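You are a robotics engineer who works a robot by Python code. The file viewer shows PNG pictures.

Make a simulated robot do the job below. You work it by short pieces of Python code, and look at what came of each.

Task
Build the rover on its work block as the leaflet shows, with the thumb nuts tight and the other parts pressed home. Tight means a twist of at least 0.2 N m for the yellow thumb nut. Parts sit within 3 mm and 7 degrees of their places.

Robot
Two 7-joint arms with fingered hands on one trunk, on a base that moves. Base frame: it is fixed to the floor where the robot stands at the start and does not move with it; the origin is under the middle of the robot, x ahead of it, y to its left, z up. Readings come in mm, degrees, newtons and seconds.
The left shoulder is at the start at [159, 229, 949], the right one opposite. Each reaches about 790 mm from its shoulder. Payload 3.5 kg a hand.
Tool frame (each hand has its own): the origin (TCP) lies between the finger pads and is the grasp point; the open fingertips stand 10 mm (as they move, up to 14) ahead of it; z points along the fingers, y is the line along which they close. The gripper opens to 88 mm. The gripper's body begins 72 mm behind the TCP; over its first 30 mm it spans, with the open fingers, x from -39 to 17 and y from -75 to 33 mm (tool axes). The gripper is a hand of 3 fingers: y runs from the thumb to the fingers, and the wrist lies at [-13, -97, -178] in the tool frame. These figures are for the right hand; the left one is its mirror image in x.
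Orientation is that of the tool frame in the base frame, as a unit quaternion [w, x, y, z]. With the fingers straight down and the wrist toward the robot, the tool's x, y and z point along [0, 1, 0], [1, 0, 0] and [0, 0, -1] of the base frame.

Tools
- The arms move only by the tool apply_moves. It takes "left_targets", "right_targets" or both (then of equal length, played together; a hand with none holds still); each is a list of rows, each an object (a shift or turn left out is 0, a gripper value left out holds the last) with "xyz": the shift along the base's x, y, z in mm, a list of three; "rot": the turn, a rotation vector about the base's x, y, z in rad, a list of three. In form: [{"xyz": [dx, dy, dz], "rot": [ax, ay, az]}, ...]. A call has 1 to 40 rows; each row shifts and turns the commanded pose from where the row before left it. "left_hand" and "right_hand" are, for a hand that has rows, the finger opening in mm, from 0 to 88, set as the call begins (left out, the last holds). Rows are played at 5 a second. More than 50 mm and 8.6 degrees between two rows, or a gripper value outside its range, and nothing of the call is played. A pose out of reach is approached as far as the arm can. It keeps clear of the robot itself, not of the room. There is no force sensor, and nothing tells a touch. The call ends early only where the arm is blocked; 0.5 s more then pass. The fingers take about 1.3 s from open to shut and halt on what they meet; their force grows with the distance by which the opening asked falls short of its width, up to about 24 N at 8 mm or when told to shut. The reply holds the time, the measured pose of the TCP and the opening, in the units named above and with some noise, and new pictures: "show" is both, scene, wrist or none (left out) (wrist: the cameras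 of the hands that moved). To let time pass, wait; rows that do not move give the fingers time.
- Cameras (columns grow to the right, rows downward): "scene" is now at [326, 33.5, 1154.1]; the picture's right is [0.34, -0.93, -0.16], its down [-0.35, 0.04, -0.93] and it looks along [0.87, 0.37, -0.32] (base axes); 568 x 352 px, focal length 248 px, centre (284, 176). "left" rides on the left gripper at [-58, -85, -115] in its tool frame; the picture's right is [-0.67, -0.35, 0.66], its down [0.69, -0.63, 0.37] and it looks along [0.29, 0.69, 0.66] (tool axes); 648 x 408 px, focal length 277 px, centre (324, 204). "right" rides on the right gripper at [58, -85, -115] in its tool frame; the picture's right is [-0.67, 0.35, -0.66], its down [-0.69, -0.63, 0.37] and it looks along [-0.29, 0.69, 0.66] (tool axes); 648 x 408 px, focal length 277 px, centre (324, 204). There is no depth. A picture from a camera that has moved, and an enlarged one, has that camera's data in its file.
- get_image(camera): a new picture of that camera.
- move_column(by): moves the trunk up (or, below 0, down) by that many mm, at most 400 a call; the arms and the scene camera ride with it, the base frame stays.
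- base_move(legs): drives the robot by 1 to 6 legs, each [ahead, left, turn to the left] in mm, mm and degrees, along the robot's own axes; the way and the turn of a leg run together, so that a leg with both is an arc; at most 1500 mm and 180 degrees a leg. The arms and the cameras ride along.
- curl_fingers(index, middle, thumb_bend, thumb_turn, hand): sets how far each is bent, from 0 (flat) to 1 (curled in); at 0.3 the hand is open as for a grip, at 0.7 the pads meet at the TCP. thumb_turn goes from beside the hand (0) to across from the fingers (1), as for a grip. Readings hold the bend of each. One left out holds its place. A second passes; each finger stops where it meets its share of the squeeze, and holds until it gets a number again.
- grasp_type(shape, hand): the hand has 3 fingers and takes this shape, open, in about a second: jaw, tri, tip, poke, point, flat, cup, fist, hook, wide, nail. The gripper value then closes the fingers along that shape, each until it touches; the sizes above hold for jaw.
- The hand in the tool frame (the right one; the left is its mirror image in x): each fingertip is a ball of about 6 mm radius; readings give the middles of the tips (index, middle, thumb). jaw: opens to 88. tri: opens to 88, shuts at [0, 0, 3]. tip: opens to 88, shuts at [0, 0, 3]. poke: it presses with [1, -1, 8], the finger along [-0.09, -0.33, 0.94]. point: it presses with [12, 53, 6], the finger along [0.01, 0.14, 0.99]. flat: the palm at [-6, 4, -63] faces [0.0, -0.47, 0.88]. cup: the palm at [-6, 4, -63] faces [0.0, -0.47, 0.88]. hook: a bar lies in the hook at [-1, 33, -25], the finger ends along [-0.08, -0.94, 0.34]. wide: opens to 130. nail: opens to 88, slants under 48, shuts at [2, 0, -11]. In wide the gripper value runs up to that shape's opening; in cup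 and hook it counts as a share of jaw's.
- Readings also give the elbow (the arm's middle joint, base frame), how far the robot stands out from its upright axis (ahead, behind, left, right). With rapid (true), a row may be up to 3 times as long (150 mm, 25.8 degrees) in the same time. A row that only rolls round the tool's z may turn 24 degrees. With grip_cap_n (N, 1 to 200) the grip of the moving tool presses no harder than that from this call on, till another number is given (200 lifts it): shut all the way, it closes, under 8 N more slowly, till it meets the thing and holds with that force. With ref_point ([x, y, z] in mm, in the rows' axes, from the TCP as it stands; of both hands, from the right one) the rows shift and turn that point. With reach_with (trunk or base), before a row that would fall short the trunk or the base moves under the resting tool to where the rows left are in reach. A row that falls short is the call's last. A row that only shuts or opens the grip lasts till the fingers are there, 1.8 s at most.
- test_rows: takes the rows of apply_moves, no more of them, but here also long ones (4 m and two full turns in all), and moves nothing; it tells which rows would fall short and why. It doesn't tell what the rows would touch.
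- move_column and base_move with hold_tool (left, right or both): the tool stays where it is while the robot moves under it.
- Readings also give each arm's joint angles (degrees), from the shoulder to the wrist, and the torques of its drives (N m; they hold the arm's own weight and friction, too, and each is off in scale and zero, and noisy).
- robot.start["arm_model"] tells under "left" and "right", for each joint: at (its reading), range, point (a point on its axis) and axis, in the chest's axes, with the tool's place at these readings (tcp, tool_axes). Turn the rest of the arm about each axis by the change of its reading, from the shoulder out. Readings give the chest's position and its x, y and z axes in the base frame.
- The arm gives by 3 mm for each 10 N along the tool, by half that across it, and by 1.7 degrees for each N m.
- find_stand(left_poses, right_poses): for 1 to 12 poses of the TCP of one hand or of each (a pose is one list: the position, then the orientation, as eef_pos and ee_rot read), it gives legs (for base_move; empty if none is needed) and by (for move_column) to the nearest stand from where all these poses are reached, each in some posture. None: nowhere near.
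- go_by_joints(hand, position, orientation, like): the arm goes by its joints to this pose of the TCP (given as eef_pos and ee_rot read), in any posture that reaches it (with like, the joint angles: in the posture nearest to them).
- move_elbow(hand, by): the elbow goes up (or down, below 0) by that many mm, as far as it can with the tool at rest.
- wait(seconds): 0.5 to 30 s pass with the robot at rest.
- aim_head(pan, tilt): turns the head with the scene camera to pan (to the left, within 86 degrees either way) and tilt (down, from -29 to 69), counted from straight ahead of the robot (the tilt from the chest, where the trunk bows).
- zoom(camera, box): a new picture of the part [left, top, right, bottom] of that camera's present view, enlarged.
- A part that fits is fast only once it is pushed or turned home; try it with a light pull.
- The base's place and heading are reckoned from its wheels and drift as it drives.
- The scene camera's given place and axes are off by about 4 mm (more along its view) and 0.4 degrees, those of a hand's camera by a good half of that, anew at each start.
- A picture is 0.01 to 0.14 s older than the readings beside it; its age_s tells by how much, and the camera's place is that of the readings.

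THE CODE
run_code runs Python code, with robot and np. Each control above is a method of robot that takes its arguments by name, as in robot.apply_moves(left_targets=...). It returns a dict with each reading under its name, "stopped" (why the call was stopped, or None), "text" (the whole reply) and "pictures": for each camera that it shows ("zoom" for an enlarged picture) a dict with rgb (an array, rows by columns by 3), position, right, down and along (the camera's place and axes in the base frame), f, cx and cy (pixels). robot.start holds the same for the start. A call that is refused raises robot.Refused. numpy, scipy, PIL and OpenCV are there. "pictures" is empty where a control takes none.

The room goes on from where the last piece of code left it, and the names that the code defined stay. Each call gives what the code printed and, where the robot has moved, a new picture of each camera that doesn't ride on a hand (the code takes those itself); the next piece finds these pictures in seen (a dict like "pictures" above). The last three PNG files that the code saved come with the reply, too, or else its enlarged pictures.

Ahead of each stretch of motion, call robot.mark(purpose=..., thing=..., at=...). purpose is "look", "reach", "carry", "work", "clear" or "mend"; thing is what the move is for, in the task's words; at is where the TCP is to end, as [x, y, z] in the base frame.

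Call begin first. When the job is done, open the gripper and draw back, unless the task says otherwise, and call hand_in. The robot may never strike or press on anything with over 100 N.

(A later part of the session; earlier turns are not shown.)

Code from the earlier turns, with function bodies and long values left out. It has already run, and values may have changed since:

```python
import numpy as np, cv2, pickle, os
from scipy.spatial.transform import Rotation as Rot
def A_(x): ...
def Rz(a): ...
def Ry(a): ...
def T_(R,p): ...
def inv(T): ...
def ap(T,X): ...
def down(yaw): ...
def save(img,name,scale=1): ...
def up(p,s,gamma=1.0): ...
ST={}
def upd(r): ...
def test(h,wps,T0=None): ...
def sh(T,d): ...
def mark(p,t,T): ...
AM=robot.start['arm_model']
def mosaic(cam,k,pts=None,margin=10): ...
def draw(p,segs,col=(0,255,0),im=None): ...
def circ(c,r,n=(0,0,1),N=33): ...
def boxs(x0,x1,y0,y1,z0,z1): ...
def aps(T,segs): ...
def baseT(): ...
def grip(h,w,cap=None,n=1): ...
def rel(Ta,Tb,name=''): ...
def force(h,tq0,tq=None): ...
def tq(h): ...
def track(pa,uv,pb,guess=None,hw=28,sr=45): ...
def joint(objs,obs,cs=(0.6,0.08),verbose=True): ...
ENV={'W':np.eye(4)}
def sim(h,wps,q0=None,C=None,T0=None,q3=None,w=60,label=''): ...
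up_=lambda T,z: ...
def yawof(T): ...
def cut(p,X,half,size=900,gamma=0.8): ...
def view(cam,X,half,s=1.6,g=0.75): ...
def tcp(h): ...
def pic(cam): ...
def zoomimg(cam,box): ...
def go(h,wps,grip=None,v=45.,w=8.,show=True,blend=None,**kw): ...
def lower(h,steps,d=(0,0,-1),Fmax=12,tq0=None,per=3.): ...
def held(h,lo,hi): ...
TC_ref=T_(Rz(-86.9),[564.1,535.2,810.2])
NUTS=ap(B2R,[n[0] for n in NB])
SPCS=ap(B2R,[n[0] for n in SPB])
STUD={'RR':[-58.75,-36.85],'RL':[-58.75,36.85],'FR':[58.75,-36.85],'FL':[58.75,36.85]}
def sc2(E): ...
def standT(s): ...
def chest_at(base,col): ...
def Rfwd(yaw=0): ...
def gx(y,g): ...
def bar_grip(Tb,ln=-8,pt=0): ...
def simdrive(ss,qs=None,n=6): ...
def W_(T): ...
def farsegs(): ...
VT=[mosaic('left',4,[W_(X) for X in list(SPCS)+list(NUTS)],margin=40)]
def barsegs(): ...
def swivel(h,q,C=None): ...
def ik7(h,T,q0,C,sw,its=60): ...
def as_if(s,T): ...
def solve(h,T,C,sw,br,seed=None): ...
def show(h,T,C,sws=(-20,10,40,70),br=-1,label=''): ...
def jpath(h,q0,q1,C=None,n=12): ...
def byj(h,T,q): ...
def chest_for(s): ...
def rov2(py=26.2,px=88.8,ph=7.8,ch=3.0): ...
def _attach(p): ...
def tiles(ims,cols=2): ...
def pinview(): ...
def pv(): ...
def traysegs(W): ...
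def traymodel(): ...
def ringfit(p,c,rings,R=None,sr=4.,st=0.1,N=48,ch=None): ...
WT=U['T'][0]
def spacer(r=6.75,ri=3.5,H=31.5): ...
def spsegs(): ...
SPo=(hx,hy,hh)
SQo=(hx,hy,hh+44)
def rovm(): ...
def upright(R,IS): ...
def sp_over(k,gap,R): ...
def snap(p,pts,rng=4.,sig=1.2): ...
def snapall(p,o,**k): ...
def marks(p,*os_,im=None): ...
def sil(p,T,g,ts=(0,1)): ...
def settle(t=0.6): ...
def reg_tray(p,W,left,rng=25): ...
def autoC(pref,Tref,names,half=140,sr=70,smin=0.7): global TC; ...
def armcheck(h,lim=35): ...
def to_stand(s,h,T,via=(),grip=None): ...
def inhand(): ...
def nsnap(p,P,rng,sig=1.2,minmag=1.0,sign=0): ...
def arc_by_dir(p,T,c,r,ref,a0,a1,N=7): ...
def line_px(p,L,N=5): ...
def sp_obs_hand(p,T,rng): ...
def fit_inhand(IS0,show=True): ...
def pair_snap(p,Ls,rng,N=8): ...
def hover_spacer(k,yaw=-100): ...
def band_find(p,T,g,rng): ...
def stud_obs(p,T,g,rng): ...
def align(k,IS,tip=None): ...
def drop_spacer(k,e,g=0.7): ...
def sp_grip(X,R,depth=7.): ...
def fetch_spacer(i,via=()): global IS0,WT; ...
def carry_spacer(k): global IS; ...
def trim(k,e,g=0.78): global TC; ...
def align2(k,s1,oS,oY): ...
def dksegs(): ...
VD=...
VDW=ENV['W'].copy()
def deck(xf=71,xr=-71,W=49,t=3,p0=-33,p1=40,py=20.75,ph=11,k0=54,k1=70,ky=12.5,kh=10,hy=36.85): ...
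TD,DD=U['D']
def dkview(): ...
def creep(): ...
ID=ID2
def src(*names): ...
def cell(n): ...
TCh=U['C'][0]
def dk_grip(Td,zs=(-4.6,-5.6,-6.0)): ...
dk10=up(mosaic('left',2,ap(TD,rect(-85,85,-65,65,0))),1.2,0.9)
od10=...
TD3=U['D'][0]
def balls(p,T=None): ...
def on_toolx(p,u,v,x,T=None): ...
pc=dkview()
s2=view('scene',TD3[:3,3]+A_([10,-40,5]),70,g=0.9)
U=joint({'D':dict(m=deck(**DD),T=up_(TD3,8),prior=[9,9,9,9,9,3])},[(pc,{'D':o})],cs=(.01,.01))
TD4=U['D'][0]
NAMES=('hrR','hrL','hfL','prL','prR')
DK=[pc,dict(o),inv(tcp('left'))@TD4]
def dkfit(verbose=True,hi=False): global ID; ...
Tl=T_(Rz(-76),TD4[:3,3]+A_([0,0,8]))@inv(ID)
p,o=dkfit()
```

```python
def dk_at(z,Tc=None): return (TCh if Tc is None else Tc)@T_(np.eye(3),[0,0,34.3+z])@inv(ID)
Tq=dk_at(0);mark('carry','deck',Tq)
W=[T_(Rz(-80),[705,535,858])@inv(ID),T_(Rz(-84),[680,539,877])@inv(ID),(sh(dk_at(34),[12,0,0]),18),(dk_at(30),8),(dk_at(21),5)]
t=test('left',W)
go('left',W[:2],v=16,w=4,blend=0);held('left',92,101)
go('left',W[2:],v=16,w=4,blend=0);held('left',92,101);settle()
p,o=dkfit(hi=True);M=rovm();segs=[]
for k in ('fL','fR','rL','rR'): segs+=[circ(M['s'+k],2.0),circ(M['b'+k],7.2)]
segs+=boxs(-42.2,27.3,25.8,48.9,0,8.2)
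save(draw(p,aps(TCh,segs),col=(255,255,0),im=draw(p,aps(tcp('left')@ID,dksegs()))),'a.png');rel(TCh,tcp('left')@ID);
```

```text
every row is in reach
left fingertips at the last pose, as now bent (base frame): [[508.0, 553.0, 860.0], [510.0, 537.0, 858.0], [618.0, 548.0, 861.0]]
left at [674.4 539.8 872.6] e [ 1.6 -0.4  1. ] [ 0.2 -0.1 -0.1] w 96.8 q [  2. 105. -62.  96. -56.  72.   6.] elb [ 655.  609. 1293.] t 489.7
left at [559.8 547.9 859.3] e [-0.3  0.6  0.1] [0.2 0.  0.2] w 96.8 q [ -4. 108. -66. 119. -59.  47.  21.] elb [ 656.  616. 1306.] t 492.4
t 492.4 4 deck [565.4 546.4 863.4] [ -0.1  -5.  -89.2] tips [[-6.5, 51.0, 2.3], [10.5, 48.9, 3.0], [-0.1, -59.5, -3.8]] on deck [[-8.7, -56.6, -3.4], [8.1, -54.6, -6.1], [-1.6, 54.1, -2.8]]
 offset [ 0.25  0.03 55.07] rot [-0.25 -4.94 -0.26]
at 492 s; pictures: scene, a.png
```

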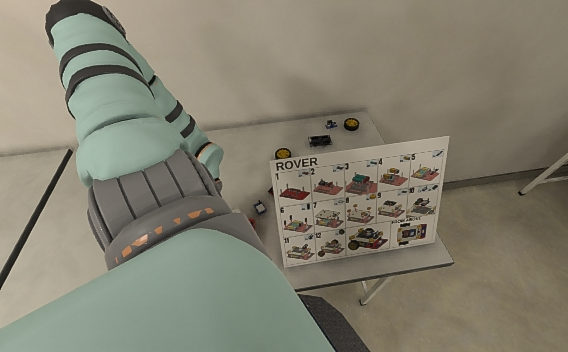

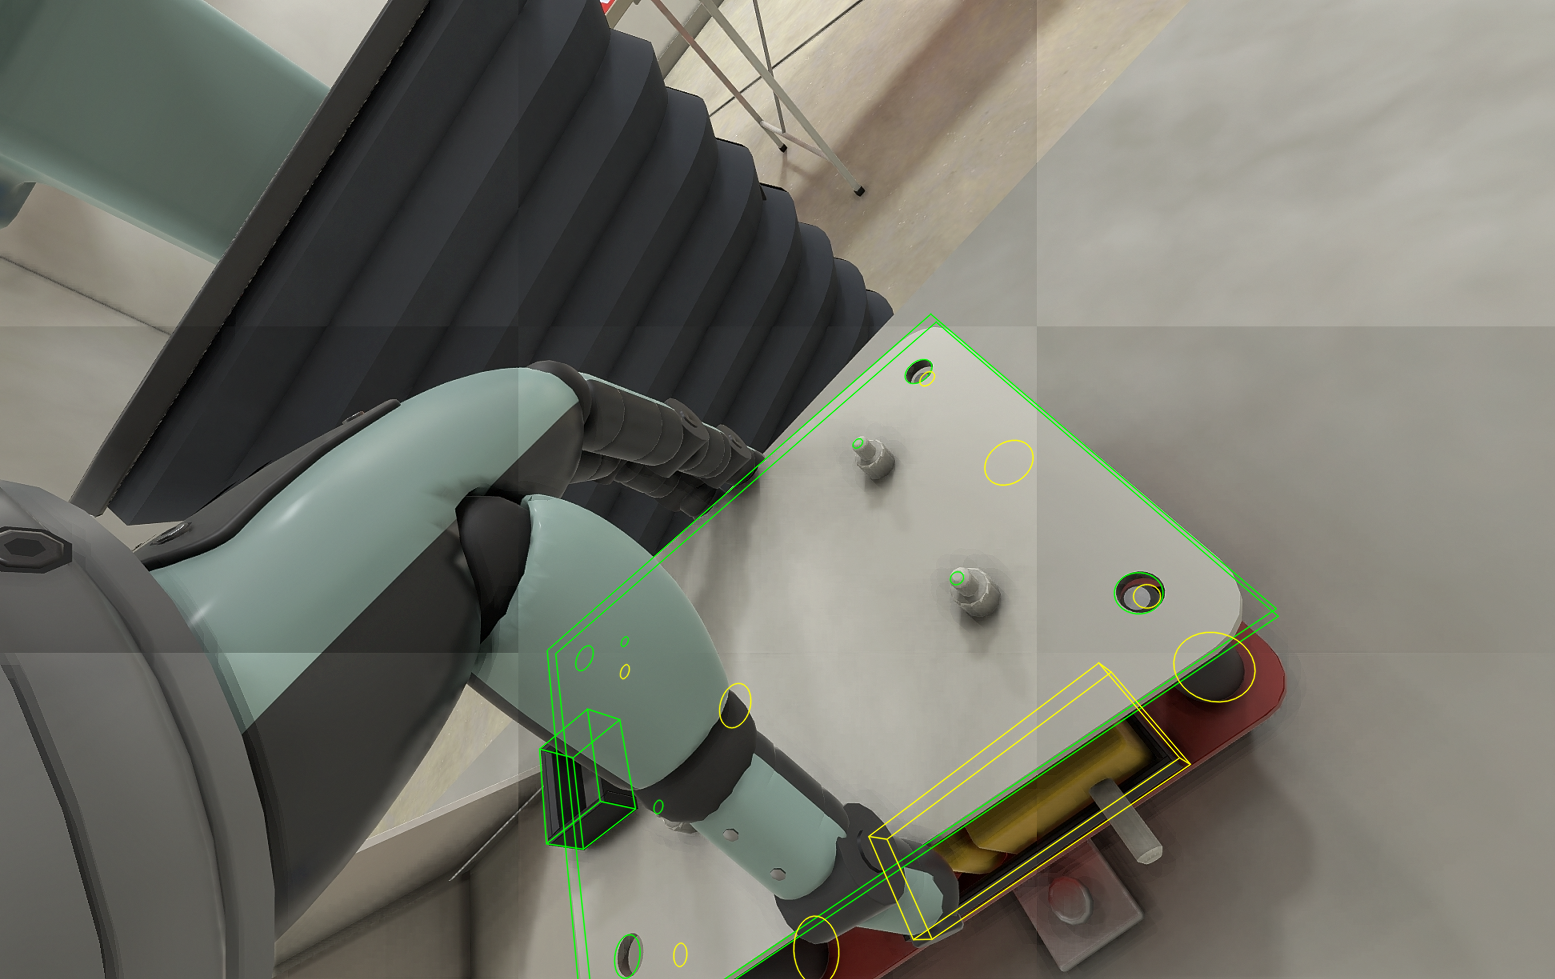

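```python
Td=tcp('left')@ID;Md=deck(**DD)
m6=mosaic('left',6,ap(Td,[Md['hrL'],Md['hrR']]),margin=12);m7=mosaic('left',6,ap(Td,[Md['hfL']]),margin=12)
zs={k:cut(m6 if k!='hfL' else m7,ap(Td,Md[k]),8,560,0.8) for k in ('hrL','hrR','hfL')}
zs['cr']=cut(mosaic('left',6,ap(TCh,[[-42,49,8],[-29,62,11]]),margin=15),ap(TCh,[-40,52,8]),20,560,0.6)
save(tiles([draw(z_,aps(TCh,segs),col=(255,255,0),im=draw(z_,aps(Td,dksegs()))) for z_ in zs.values()]),'a.png')
```

```text
at 492 s; pictures: a.png
```

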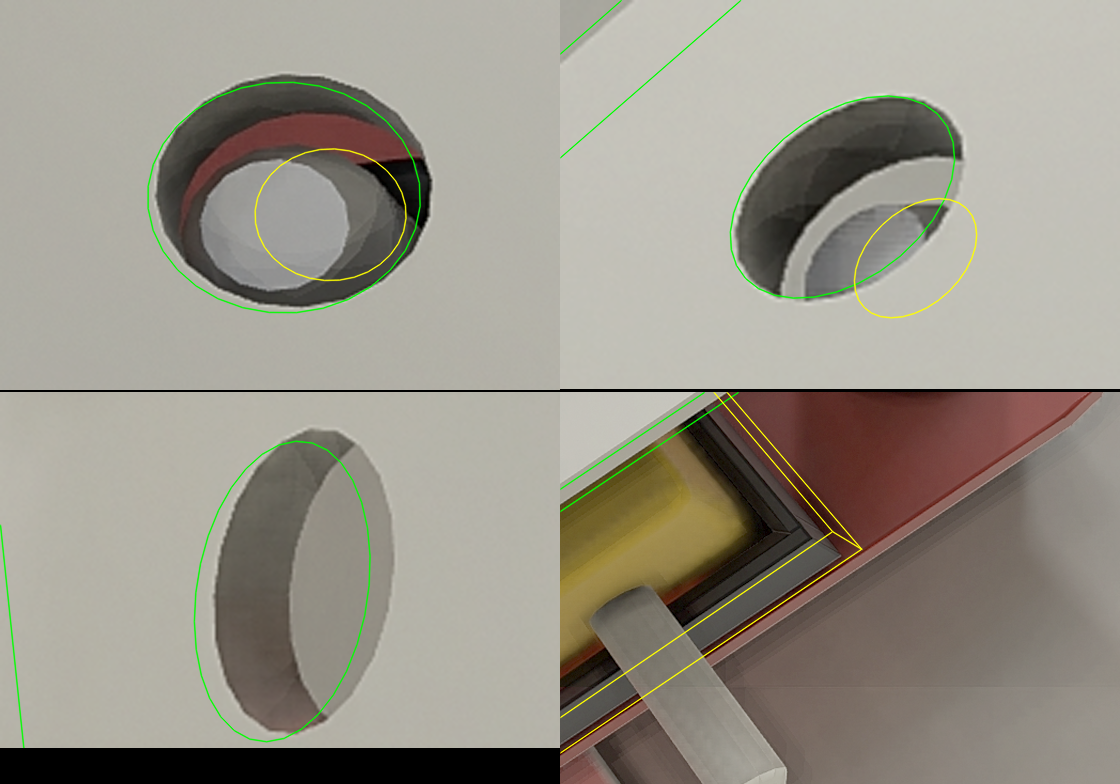

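```python
U=joint({'D':dict(m=deck(**DD),T=Td,prior=[9,9,9,9,9,5]),'C':dict(m=rovm(),T=TCh,prior=[3,3,.8,.2,.2,.4])},
 [(zs['hrL'],{'D':{'hrL':(294,190)},'C':{'srL':(274,224)}}),(zs['hrR'],{'D':{'hrR':(289,198)},'C':{'srR':(306,264)}}),(zs['hfL'],{'D':{'hfL':(305,189)}}),(zs['cr'],{'C':{'mroL':(250,145),'mrobL':(279,164)}}),(p,{'D':{k:o[k] for k in o if k[0]=='p'}})],cs=(.01,.01))
Td,TCn=U['D'][0],U['C'][0];D=rel(TCn,Td);rel(TCh,TCn)
for k in ('rL','rR','fL','fR'): print(k,(ap(D,A_(Md['h'+k])-[0,0,3.1])-rovm()['s'+k]).round(2))
save(tiles([draw(z_,aps(TCn,segs),col=(255,255,0),im=draw(z_,aps(Td,dksegs()))) for z_ in zs.values()]),'a.png')
```

```text
D [565.19 546.64 862.87] [ -0.37  -5.16 -89.07] sd [0.07 0.1  0.1  0.27 0.28 0.1 ] 
C [565.17 545.34 809.4 ] [  0.27  -0.08 -89.12] sd [0.1  0.14 0.21 0.11 0.13 0.08] 
 rms 0.24 [('l4.prR', 0.51), ('l4.prL', 0.49), ('l3.mrobL', 0.11)] cam dev [0.]
 offset [-1.22  0.29 53.47] rot [-0.64 -5.08  0.05]
 offset [ 1.22 -0.32  1.04] rot [ 0.13 -0.01 -0.16]
rL [-0.74  0.22 -1.41]
rR [-0.71  0.14 -0.58]
fL [-1.19  0.38  8.99]
fR [-1.16  0.29  9.81]
at 492 s; pictures: a.png
```

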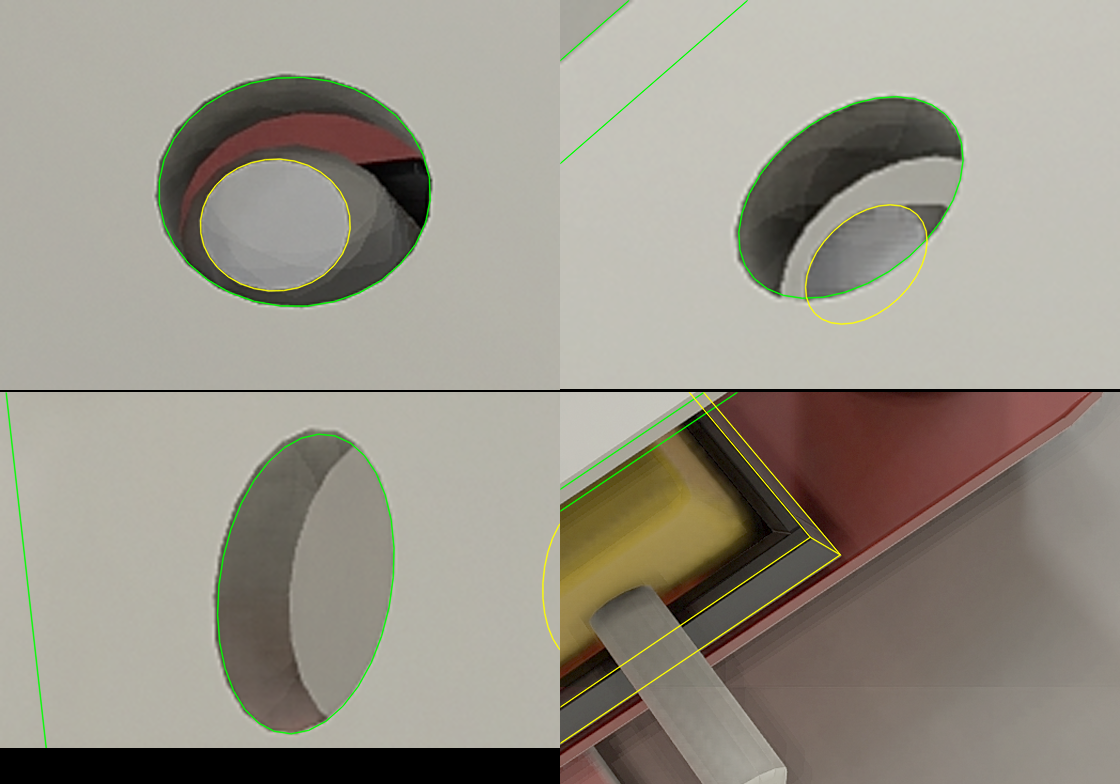

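```python
ID=inv(tcp('left'))@Td;TCh=TCn;DK[0],DK[1],DK[2]=p,o,ID
def dk_pose(zr,pit,dx=0):
    """rear holes' underside zr above the stud tips, front raised by pit degrees"""
    return TCh@T_(Ry(-pit),[-58.75+dx,0,46.2+zr])@T_(np.eye(3),[58.75,0,3.1])@inv(ID)
mark('work','deck',dk_pose(-15,0));tq0=tq('left')
go('left',[(dk_pose(-2,3.5,0.1),2),(dk_pose(-3.5,1.5,0.1),2),(dk_pose(-5.5,0),2)],w=1.5);print('F',force('left',tq0));settle()
p2,o2=dkfit(hi=True);rel(TCh,tcp('left')@ID);save(draw(p2,aps(TCh,segs),col=(255,255,0)),'a.png')
```

```text
left at [559.6 547.  849.7] e [-0.3  0.3  0.7] [ 0.4  0.1 -0.1] w 96.4 q [ -1. 105. -65. 119. -70.  52.  33.] elb [ 653.  618. 1292.] t 494.0
F [ 0.6  -0.23  1.8 ]
Traceback (most recent call last):
  File "code249", line 7, in <module>
    p2,o2=dkfit(hi=True);rel(TCh,tcp('left')@ID);save(draw(p2,aps(TCh,segs),col=(255,255,0)),'a.png')
          ~~~~~^^^^^^^^^
  File "code244", line 7, in dkfit
    uv,s=track(DK[0],DK[1][n],p,hw=24,sr=45)[:2]
                     ~~~~~^^^
KeyError: 'hrL'
at 494 s; pictures: scene, 1575_zoom.png, 1576_zoom.png, 1577_zoom.png
```

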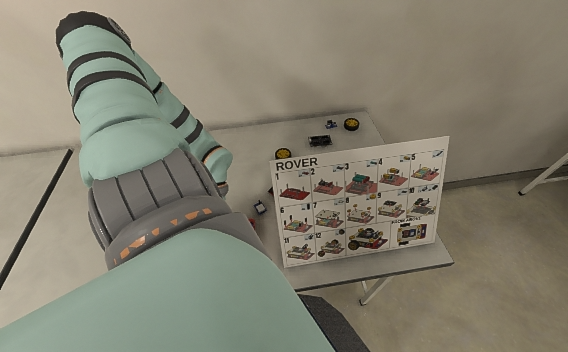

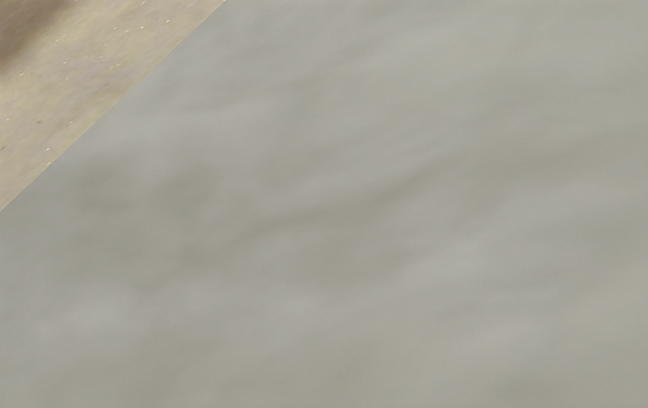

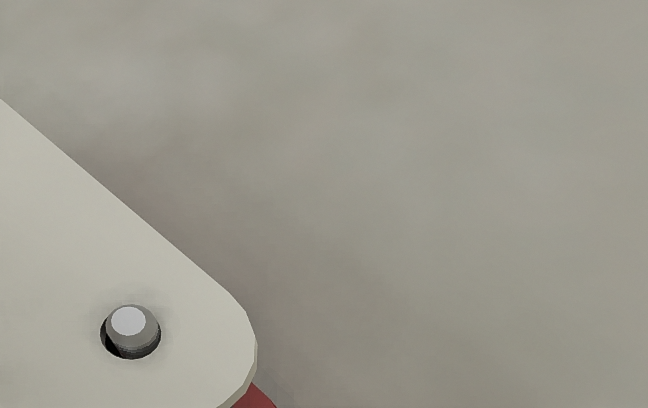

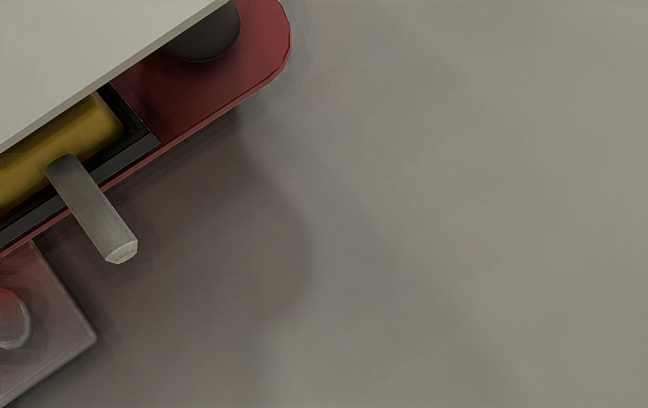

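```python
p2=dkview();save(draw(p2,aps(TCh,segs[::2][:4]),col=(255,255,0),im=draw(p2,aps(tcp('left')@ID,dksegs()))),'a.png')
```

```text
at 494 s; pictures: a.png
```

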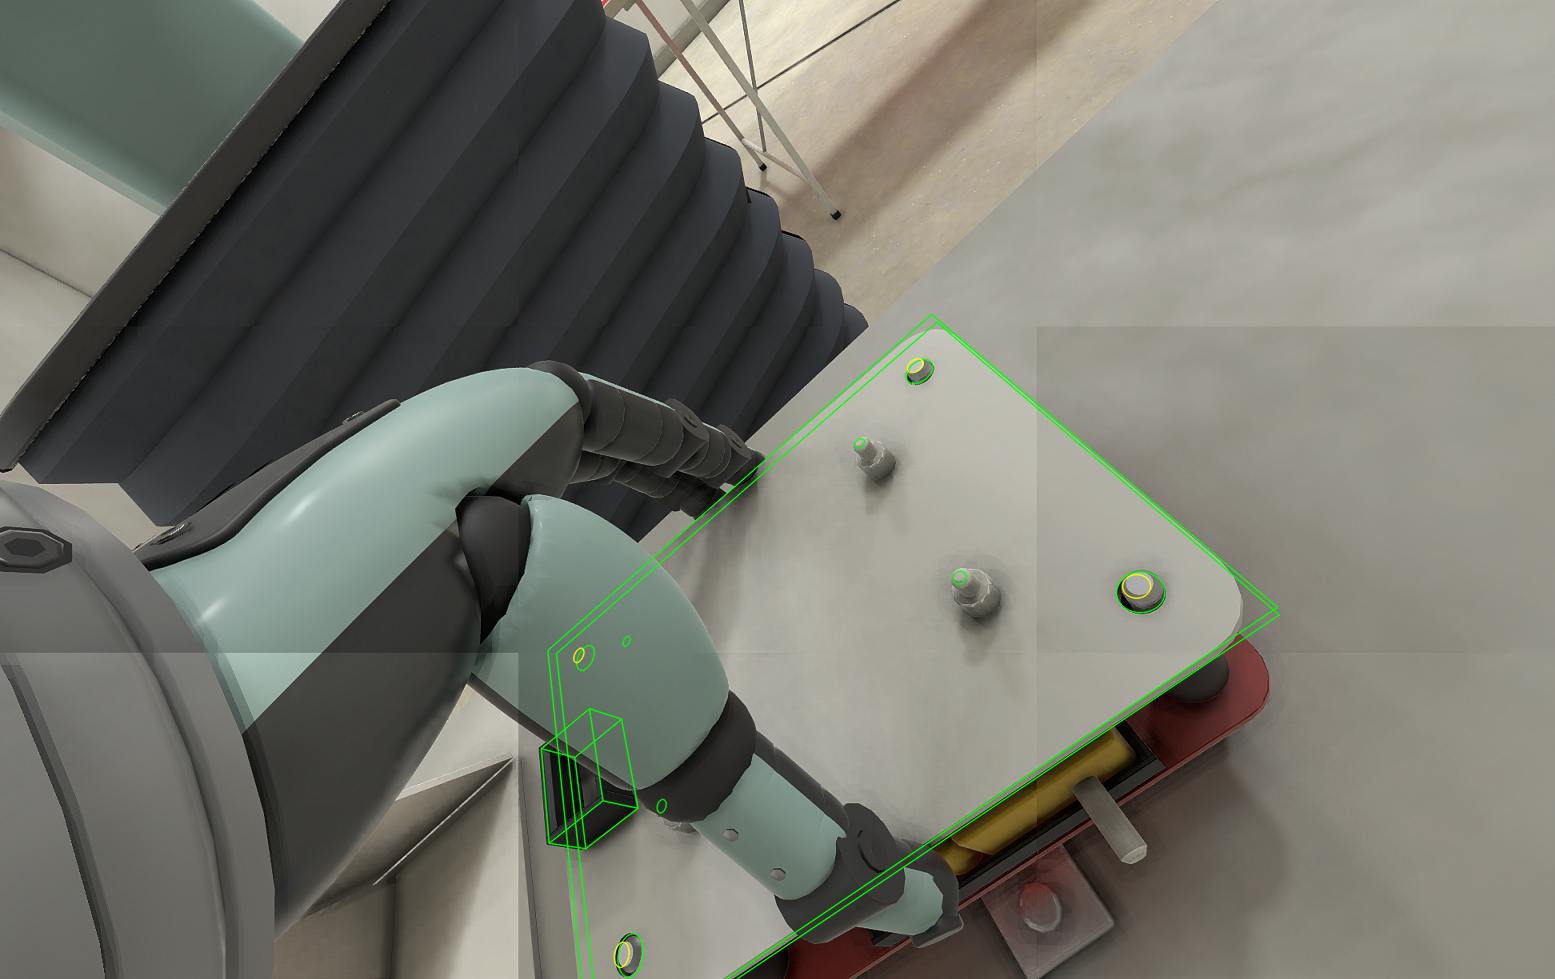

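```python
lower('left',[6,3,1.5],Fmax=3.5,tq0=tq0,per=2)
mark('clear','deck',up_(tcp('left'),60));grip('left',113,20);settle()
p3=dkview();save(draw(p3,aps(TCh,segs[::2][:4]),col=(255,255,0),im=draw(p3,aps(TCh@T_(np.eye(3),[0,0,34.4]),dksegs()))),'a.png')
```

```text
cmd 6.0 lag 1.2 F [ 0.6 -0.   1. ] w 96.4
 cmd 9.0 lag 0.6 F [ 0.8 -0.1  1.6] w 96.4
 cmd 10.5 lag 2.5 F [ 1.  -0.2  1.6] w 96.4
width 114.3 tips [[-4.9, 61.9, -5.4], [9.3, 63.1, -5.4], [-0.3, -62.9, -5.8]] pos [557.8, 546.4, 840.1] None
at 497 s; pictures: scene, a.png
```

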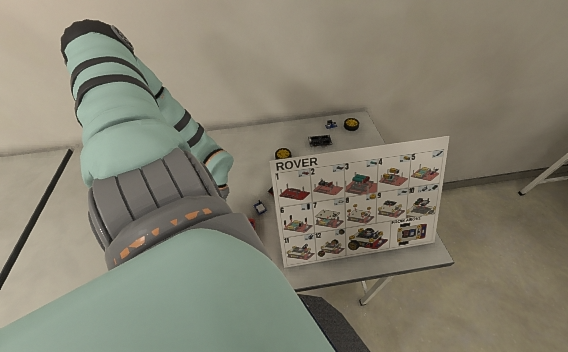

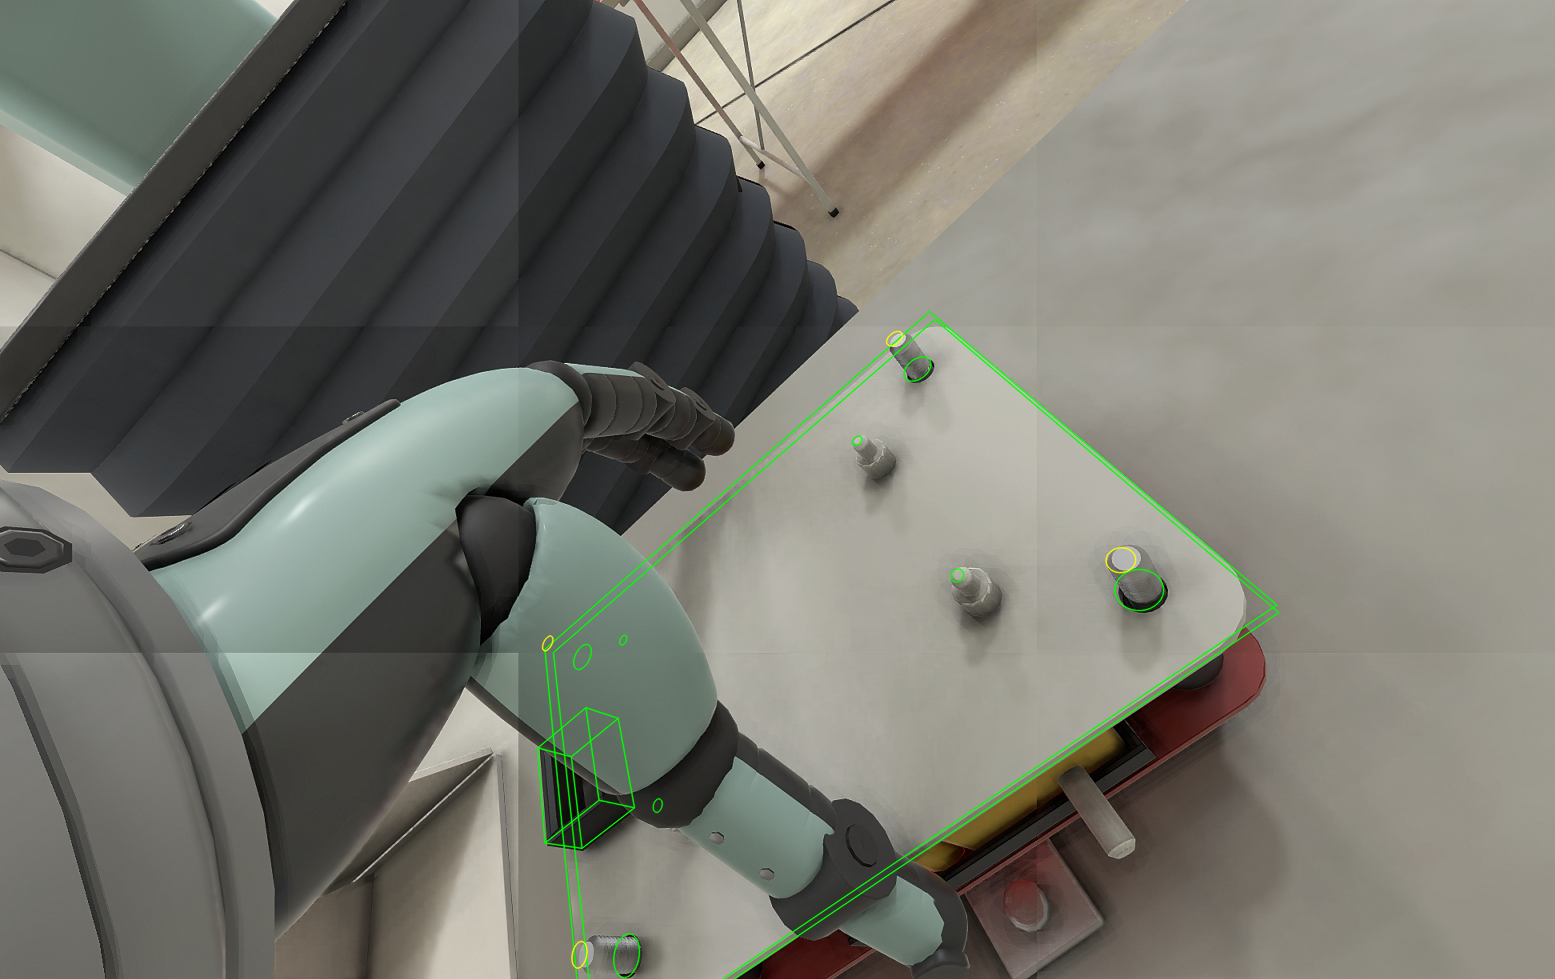

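```python
TC=TCh.copy();ENV['W']=T_(Rz(yawof(TC)),TC[:3,3])@inv(TC_ref)
t=open('lib17.py').read();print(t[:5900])
```

```text
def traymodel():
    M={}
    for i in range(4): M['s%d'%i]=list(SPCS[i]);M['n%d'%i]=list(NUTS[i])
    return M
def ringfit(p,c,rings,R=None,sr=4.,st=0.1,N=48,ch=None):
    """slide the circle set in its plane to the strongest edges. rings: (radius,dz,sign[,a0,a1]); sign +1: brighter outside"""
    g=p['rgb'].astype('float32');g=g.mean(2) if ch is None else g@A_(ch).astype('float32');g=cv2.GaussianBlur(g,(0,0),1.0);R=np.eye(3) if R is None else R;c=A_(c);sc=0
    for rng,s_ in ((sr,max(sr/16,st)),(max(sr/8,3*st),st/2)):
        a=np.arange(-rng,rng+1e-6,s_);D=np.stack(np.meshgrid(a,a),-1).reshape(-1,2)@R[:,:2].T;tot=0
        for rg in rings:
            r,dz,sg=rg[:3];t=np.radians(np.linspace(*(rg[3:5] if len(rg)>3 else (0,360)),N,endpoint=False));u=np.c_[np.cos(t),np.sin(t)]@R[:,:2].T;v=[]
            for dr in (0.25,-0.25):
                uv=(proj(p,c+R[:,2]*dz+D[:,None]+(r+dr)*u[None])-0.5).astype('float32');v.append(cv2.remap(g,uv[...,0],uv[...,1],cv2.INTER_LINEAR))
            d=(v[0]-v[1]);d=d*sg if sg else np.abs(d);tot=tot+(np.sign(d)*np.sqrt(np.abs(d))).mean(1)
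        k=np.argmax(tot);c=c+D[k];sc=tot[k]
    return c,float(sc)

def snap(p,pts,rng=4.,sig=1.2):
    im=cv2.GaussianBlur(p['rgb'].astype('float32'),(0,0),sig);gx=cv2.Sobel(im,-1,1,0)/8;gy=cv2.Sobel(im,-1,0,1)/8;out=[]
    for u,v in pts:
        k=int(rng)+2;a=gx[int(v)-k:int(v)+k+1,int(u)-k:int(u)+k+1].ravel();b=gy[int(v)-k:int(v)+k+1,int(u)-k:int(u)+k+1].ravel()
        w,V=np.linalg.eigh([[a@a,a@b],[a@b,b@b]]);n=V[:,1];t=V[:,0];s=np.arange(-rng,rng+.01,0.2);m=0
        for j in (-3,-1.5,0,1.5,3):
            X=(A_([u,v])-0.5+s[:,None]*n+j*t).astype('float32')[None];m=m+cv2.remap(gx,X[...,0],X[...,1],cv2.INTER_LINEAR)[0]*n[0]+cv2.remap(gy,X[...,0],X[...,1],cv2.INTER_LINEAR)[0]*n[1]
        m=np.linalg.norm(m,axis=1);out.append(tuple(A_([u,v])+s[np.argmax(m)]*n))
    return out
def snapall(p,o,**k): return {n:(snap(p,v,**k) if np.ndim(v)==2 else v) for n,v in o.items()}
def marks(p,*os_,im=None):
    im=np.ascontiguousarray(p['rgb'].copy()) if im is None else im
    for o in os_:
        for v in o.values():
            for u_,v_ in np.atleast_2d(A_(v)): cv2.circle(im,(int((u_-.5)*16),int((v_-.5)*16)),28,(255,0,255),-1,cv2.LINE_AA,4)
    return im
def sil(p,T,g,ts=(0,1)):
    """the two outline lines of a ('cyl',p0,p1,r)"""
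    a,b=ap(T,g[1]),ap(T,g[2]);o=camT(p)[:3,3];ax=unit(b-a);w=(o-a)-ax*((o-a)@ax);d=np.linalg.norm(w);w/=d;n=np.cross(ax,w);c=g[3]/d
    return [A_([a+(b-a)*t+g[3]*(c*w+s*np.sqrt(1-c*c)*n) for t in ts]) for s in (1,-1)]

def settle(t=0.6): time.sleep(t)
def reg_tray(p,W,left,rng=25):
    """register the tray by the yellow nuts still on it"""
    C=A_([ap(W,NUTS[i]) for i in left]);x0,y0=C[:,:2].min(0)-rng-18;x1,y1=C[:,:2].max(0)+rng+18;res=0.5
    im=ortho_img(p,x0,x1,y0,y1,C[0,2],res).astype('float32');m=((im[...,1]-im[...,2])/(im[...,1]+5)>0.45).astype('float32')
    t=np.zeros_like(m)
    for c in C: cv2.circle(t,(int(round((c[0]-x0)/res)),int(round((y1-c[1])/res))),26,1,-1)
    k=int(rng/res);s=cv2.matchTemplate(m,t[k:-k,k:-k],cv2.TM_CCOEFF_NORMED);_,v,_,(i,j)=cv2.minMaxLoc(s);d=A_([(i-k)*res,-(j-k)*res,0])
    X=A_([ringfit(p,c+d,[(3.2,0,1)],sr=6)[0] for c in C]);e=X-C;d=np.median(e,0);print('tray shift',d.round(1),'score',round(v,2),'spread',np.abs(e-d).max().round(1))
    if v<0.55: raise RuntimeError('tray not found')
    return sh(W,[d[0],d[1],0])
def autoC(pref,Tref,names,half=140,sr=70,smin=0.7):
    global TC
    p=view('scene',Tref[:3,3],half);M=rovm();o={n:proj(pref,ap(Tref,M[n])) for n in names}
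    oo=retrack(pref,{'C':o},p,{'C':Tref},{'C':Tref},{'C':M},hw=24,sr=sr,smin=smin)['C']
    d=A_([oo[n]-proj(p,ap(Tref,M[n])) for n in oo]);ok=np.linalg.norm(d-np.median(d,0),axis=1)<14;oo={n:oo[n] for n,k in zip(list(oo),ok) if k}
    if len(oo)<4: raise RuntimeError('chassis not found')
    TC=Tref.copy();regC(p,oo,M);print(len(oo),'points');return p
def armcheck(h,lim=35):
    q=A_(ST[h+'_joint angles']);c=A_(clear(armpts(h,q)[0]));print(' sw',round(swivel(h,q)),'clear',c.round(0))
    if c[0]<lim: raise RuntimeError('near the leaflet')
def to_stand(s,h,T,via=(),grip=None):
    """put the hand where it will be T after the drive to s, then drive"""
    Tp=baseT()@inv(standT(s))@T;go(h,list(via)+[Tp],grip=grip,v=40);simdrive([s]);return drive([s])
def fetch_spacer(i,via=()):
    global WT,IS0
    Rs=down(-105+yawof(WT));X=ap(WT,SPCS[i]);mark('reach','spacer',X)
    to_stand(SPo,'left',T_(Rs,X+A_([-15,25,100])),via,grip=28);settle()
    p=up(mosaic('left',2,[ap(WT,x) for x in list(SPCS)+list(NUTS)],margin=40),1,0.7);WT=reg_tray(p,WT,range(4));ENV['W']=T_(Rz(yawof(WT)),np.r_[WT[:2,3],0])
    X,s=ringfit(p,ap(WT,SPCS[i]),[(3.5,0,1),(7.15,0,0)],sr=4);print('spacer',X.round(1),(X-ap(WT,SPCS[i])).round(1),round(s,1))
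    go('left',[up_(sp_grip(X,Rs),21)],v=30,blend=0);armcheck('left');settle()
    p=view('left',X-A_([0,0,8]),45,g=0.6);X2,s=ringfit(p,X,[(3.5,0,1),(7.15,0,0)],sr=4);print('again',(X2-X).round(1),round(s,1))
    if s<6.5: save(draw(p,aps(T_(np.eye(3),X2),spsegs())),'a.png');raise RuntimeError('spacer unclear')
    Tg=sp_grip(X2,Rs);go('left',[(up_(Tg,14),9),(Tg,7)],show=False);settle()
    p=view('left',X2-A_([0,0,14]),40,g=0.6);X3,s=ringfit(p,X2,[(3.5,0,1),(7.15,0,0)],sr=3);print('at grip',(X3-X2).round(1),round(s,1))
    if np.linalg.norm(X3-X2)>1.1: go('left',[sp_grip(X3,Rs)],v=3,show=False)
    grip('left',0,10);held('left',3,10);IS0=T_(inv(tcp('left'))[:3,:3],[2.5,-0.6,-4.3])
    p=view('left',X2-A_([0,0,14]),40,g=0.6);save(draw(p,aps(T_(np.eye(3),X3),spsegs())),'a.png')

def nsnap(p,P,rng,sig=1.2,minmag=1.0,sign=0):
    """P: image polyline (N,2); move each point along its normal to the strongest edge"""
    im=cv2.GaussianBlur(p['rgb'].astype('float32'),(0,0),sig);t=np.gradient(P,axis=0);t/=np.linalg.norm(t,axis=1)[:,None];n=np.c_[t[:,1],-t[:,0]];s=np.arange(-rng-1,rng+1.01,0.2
at 497 s; pictures: none, as the robot has not moved
```

```python
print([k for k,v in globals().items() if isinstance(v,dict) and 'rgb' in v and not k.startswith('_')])
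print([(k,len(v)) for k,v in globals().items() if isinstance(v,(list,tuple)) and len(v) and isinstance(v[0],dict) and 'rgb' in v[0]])
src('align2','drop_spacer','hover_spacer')
for i,p_ in enumerate(VT): print(i,p_['cam'],p_['rgb'].shape,p_['position'])
lf=zoomimg('scene',[270,135,455,265]);save(up(lf,2,0.8),'a.png')
```

```text
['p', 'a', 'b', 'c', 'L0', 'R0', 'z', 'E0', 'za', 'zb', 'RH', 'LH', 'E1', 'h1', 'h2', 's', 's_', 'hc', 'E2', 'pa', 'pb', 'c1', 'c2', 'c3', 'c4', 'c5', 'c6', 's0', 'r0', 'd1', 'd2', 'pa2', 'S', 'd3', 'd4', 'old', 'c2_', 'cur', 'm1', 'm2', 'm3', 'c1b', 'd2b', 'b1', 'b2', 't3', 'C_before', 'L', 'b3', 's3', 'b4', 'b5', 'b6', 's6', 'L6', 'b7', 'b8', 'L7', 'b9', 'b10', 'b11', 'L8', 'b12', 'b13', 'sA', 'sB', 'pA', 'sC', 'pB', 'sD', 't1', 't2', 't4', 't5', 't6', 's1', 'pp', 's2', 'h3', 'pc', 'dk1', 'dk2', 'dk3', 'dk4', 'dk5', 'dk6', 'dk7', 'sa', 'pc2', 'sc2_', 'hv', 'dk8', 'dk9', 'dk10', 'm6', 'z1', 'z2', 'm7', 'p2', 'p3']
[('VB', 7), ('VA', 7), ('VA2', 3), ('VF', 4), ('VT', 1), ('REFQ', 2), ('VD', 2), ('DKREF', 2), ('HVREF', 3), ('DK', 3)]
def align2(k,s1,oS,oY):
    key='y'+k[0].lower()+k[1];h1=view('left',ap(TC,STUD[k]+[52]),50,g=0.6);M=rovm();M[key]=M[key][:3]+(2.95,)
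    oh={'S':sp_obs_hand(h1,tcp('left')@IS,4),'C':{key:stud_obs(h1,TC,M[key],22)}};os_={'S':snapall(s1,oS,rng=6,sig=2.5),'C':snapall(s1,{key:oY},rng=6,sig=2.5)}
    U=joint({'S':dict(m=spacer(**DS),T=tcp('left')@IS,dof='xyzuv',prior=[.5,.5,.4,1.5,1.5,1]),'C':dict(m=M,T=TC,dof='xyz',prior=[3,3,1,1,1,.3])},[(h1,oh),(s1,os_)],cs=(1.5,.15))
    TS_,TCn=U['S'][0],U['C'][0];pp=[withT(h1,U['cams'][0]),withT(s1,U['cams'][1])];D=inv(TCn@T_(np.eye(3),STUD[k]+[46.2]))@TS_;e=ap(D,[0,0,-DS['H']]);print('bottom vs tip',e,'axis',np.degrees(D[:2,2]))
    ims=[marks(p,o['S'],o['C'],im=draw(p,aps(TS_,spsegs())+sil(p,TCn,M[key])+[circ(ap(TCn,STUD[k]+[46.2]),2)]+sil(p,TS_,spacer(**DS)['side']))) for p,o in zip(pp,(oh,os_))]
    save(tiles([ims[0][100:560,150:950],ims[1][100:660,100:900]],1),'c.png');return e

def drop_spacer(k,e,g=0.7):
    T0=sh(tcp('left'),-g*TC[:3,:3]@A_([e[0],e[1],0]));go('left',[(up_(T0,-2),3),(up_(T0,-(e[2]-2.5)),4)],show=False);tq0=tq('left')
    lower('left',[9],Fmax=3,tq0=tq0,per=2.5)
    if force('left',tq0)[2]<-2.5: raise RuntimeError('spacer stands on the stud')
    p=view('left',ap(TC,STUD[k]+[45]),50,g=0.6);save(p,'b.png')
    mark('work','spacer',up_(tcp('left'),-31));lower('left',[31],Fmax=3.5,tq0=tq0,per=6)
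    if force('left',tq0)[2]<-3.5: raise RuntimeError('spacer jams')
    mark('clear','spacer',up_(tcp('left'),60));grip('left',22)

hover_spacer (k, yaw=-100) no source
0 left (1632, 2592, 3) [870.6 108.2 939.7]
at 497 s; pictures: a.png
```

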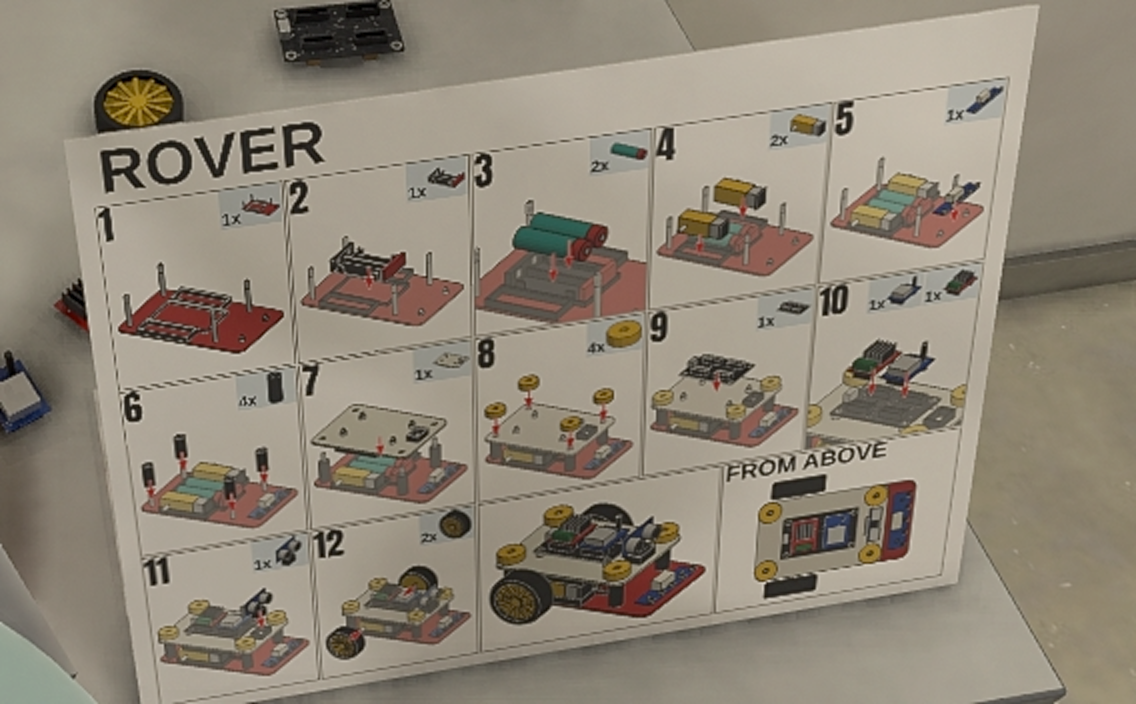

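```python
pT=VT[0];Xn=ap(WT,NUTS).mean(0)
save(cut(pT,Xn,95,1400,0.8),'a.png')
ims=[]
for V in (VD[0],):
    ims.append(cut(V,ap(VDW,NUTS).mean(0),70,900,0.8)['rgb'])
save(tiles(ims,1),'b.png')
```

```text
at 497 s; pictures: a.png, b.png
```

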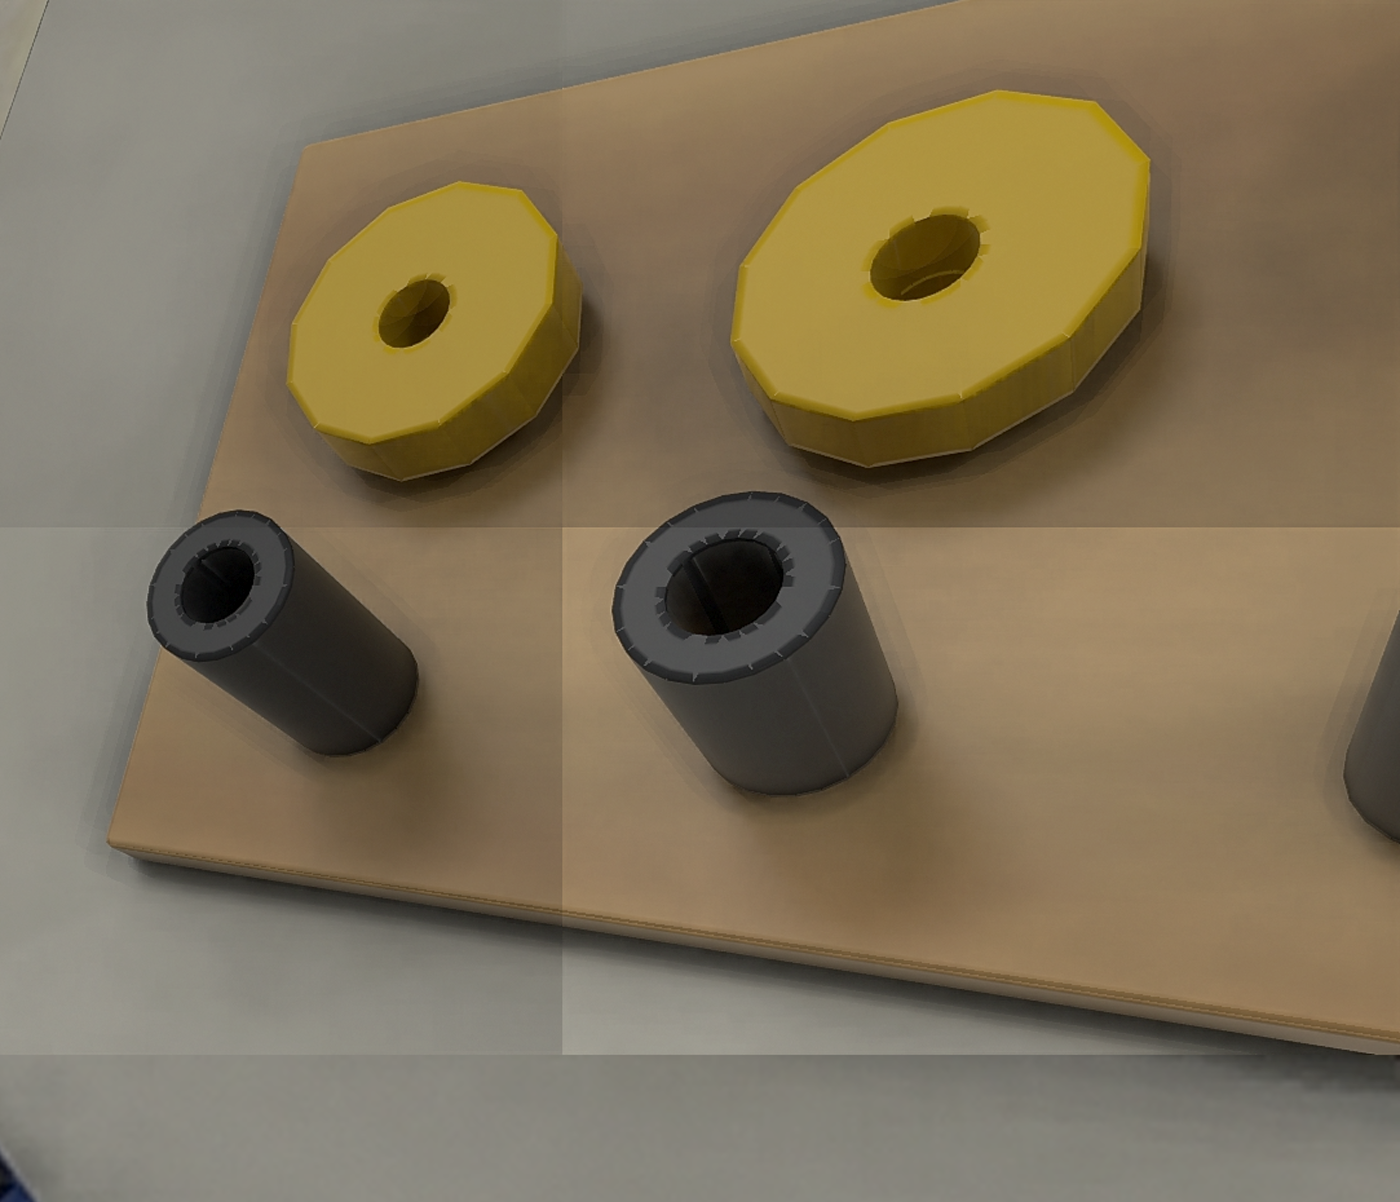

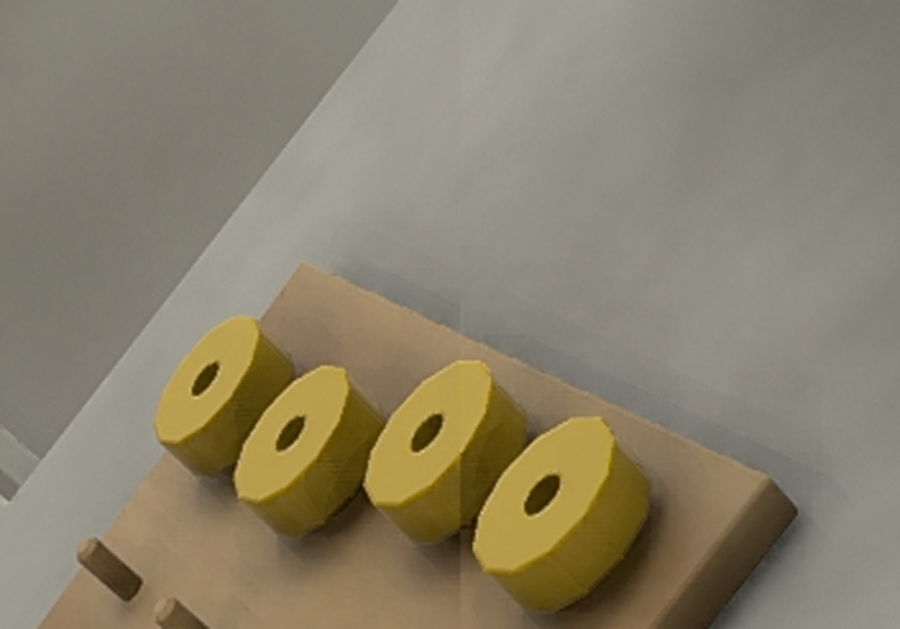

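```python
print(SPCS,ENV['W'])
Cp=chest_for(SPo);Cq=chest_for(SQo)
for i in (3,0):
  for yw in (-122,-130):
    show('left',T_(down(yw),ap(WT,NUTS[i])),Cp,sws=(20,45),br=1,label='n%d %d'%(i,yw))
for k in ('RR','FL'):
  for yw in (-40,-70,-100,-140,-180,-210):
    show('left',T_(down(yw),ap(TC,STUD[k]+[50])),Cq,sws=(25,),br=1,label='%s %d'%(k,yw))
print(AM['left']['range'])
```

```text
[[814.78 144.82 819.47]
 [821.58 105.43 819.29]
 [828.48  66.41 818.48]
 [835.14  26.53 818.94]] [[  1.     0.04   0.   -19.27]
 [ -0.04   1.     0.    32.43]
 [  0.     0.     1.    -0.8 ]
 [  0.     0.     0.     1.  ]]
n3 -122 sw 20 [ 32.  67. -58.  48. -56.  63.  63.] m 45(j4) [ 51. 153.  50.] elb [ 691.  270. 1134.]
n3 -122 sw 45 [ 46.  70. -92.  48. -25.  58.  52.] m 45(j4) [ 78. 153.  50.] elb [ 699.  243. 1165.]
n3 -130 sw 20 [ 36.  64. -61.  40. -59.  73.  52.] m 37(j4) [ 45. 144.  50.] elb [ 687.  249. 1129.]
n3 -130 sw 45 [ 47.  66. -93.  40. -30.  68.  44.] m 38(j4) [ 67. 144.  50.] elb [ 693.  228. 1154.]
n0 -122 sw 20 [ -2.  75. -28.  70. -63.  59.  64.] m 64(j1) [ 58. 178.  48.] elb [ 678.  390. 1146.]
n0 -122 sw 45 [ 18.  85. -67.  71. -28.  50.  50.] m 62(j2) [ 99. 178.  48.] elb [ 700.  351. 1193.]
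n0 -130 sw 20 [  2.  75. -32.  66. -65.  66.  56.] m 64(j4) [ 56. 169.  48.] elb [ 682.  376. 1144.]
n0 -130 sw 45 [ 22.  83. -71.  67. -33.  57.  43.] m 63(j2) [ 96. 169.  48.] elb [ 702.  340. 1188.]
RR -40 sw 25 [-61.  67.  16. 116. -92.  23. 135.] m 4(j1) [189. 484. 108.] elb [ 247.  744. 1216.]
RR -70 sw 25 [-55.  72.  14. 106. -70.  45.  82.] m 11(j1) [182. 487. 108.] elb [ 285.  746. 1214.]
RR -100 sw 25 [-44.  79.   6.  99. -74.  67.  54.] m 22(j1) [181. 449. 108.] elb [ 332.  742. 1211.]
RR -140 sw 25 [-24.  85. -11.  96. -90.  89.  23.] m 41(j1) [183. 397. 108.] elb [ 390.  728. 1209.]
RR -180 sw 25 [  -6.   88.  -29.  102. -111.  102.   -1.] m 41(j4) [164. 385. 108.] elb [ 429.  712. 1210.]
RR -210 sw 25 [   2.   89.  -39.  111. -130.  108.  -17.] m 33(j4) [117. 400. 108.] elb [ 444.  705. 1213.]
FL -40 sw 25 [ -27.   86.  -15.  121. -150.   24. -149.] m 14(j5) [ 96. 413. 108.] elb [ 386.  730. 1213.]
FL -70 sw 25 [-20.  87. -19. 111. -78.  28. 117.] m 33(j4) [ 91. 416. 108.] elb [ 403.  723. 1213.]
FL -100 sw 25 [ -1.  88. -34. 102. -67.  52.  74.] m 42(j4) [ 84. 377. 109.] elb [ 440.  707. 1210.]
FL -140 sw 25 [ 28.  85. -60.  94. -79.  79.  39.] m 49(j4) [ 78. 325. 108.] elb [ 494.  671. 1208.]
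FL -180 sw 25 [ 46.  80. -78.  94. -98.  96.  10.] m 50(j4) [ 75. 313. 108.] elb [ 533.  634. 1209.]
FL -210 sw 25 [  53.   77.  -85.   99. -115.  104.   -7.] m 44(j4) [ 35. 329. 109.] elb [ 550.  615. 1212.]
[[-66.0, 170.0], [-23.0, 147.0], [-147.0, 147.0], [2.0, 144.0], [-164.0, 164.0], [-164.0, 164.0], [-172.0, 172.0]]
at 497 s; pictures: none, as the robot has not moved
```

```python
T0_=tcp('left');i=3;Rn=down(-122);X=ap(WT,NUTS[i]);Tover=T_(Rn,X+A_([-15,30,105]))
Tp=baseT()@inv(standT(SPo))@Tover;print(Tp[:3,3],yawof(Tp)-90)
via=[(up_(T0_,25),14),up_(T0_,60),T_(down(-150),[720,490,925])]
q=sim('left',via+[Tp],w=100);test('left',via+[Tp]);simdrive([SPo],qs={'left':q});print(swivel('left',q))
```

```text
[806.53 305.83 906.1 ] -114.0
 q [ -1. 108. -65. 120. -67.  52.  31.] err 0 margin 24(j4) leaf/wall/table [ 96. 339. 110.] elbow [ 653.  617. 1304.]
 q [ -0. 115. -65. 125. -62.  52.  28.] err 0 margin 19(j4) leaf/wall/table [ 96. 347. 146.] elbow [ 645.  610. 1341.]
 q [  9. 112. -65.  94. -37.  70.  18.] err 0 margin 29(j4) leaf/wall/table [ 89. 200. 155.] elbow [ 650.  610. 1327.]
 q [ 33.  91. -65.  77. -45.  55.  72.] err 0 margin 40(j2) leaf/wall/table [ 99. 157. 155.] elbow [ 685.  558. 1240.]
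every row is in reach
left fingertips at the last pose, as now bent (base frame): [[775.0, 251.0, 912.0], [789.0, 244.0, 911.0], [831.0, 363.0, 912.0]]
left leaf/wall/table [136. 157. 155.] tcp path [[807.0, 306.0], [804.0, 184.0], [794.0, 63.0]] z 906.0
right leaf/wall/table [439. 803. 999.] tcp path [[217.0, -81.0], [189.0, -161.0], [156.0, -238.0]] z 1291.0
gaps [242, 240, 239, 238, 238, 239, 240]
31.854620295229022
at 497 s; pictures: scene
```

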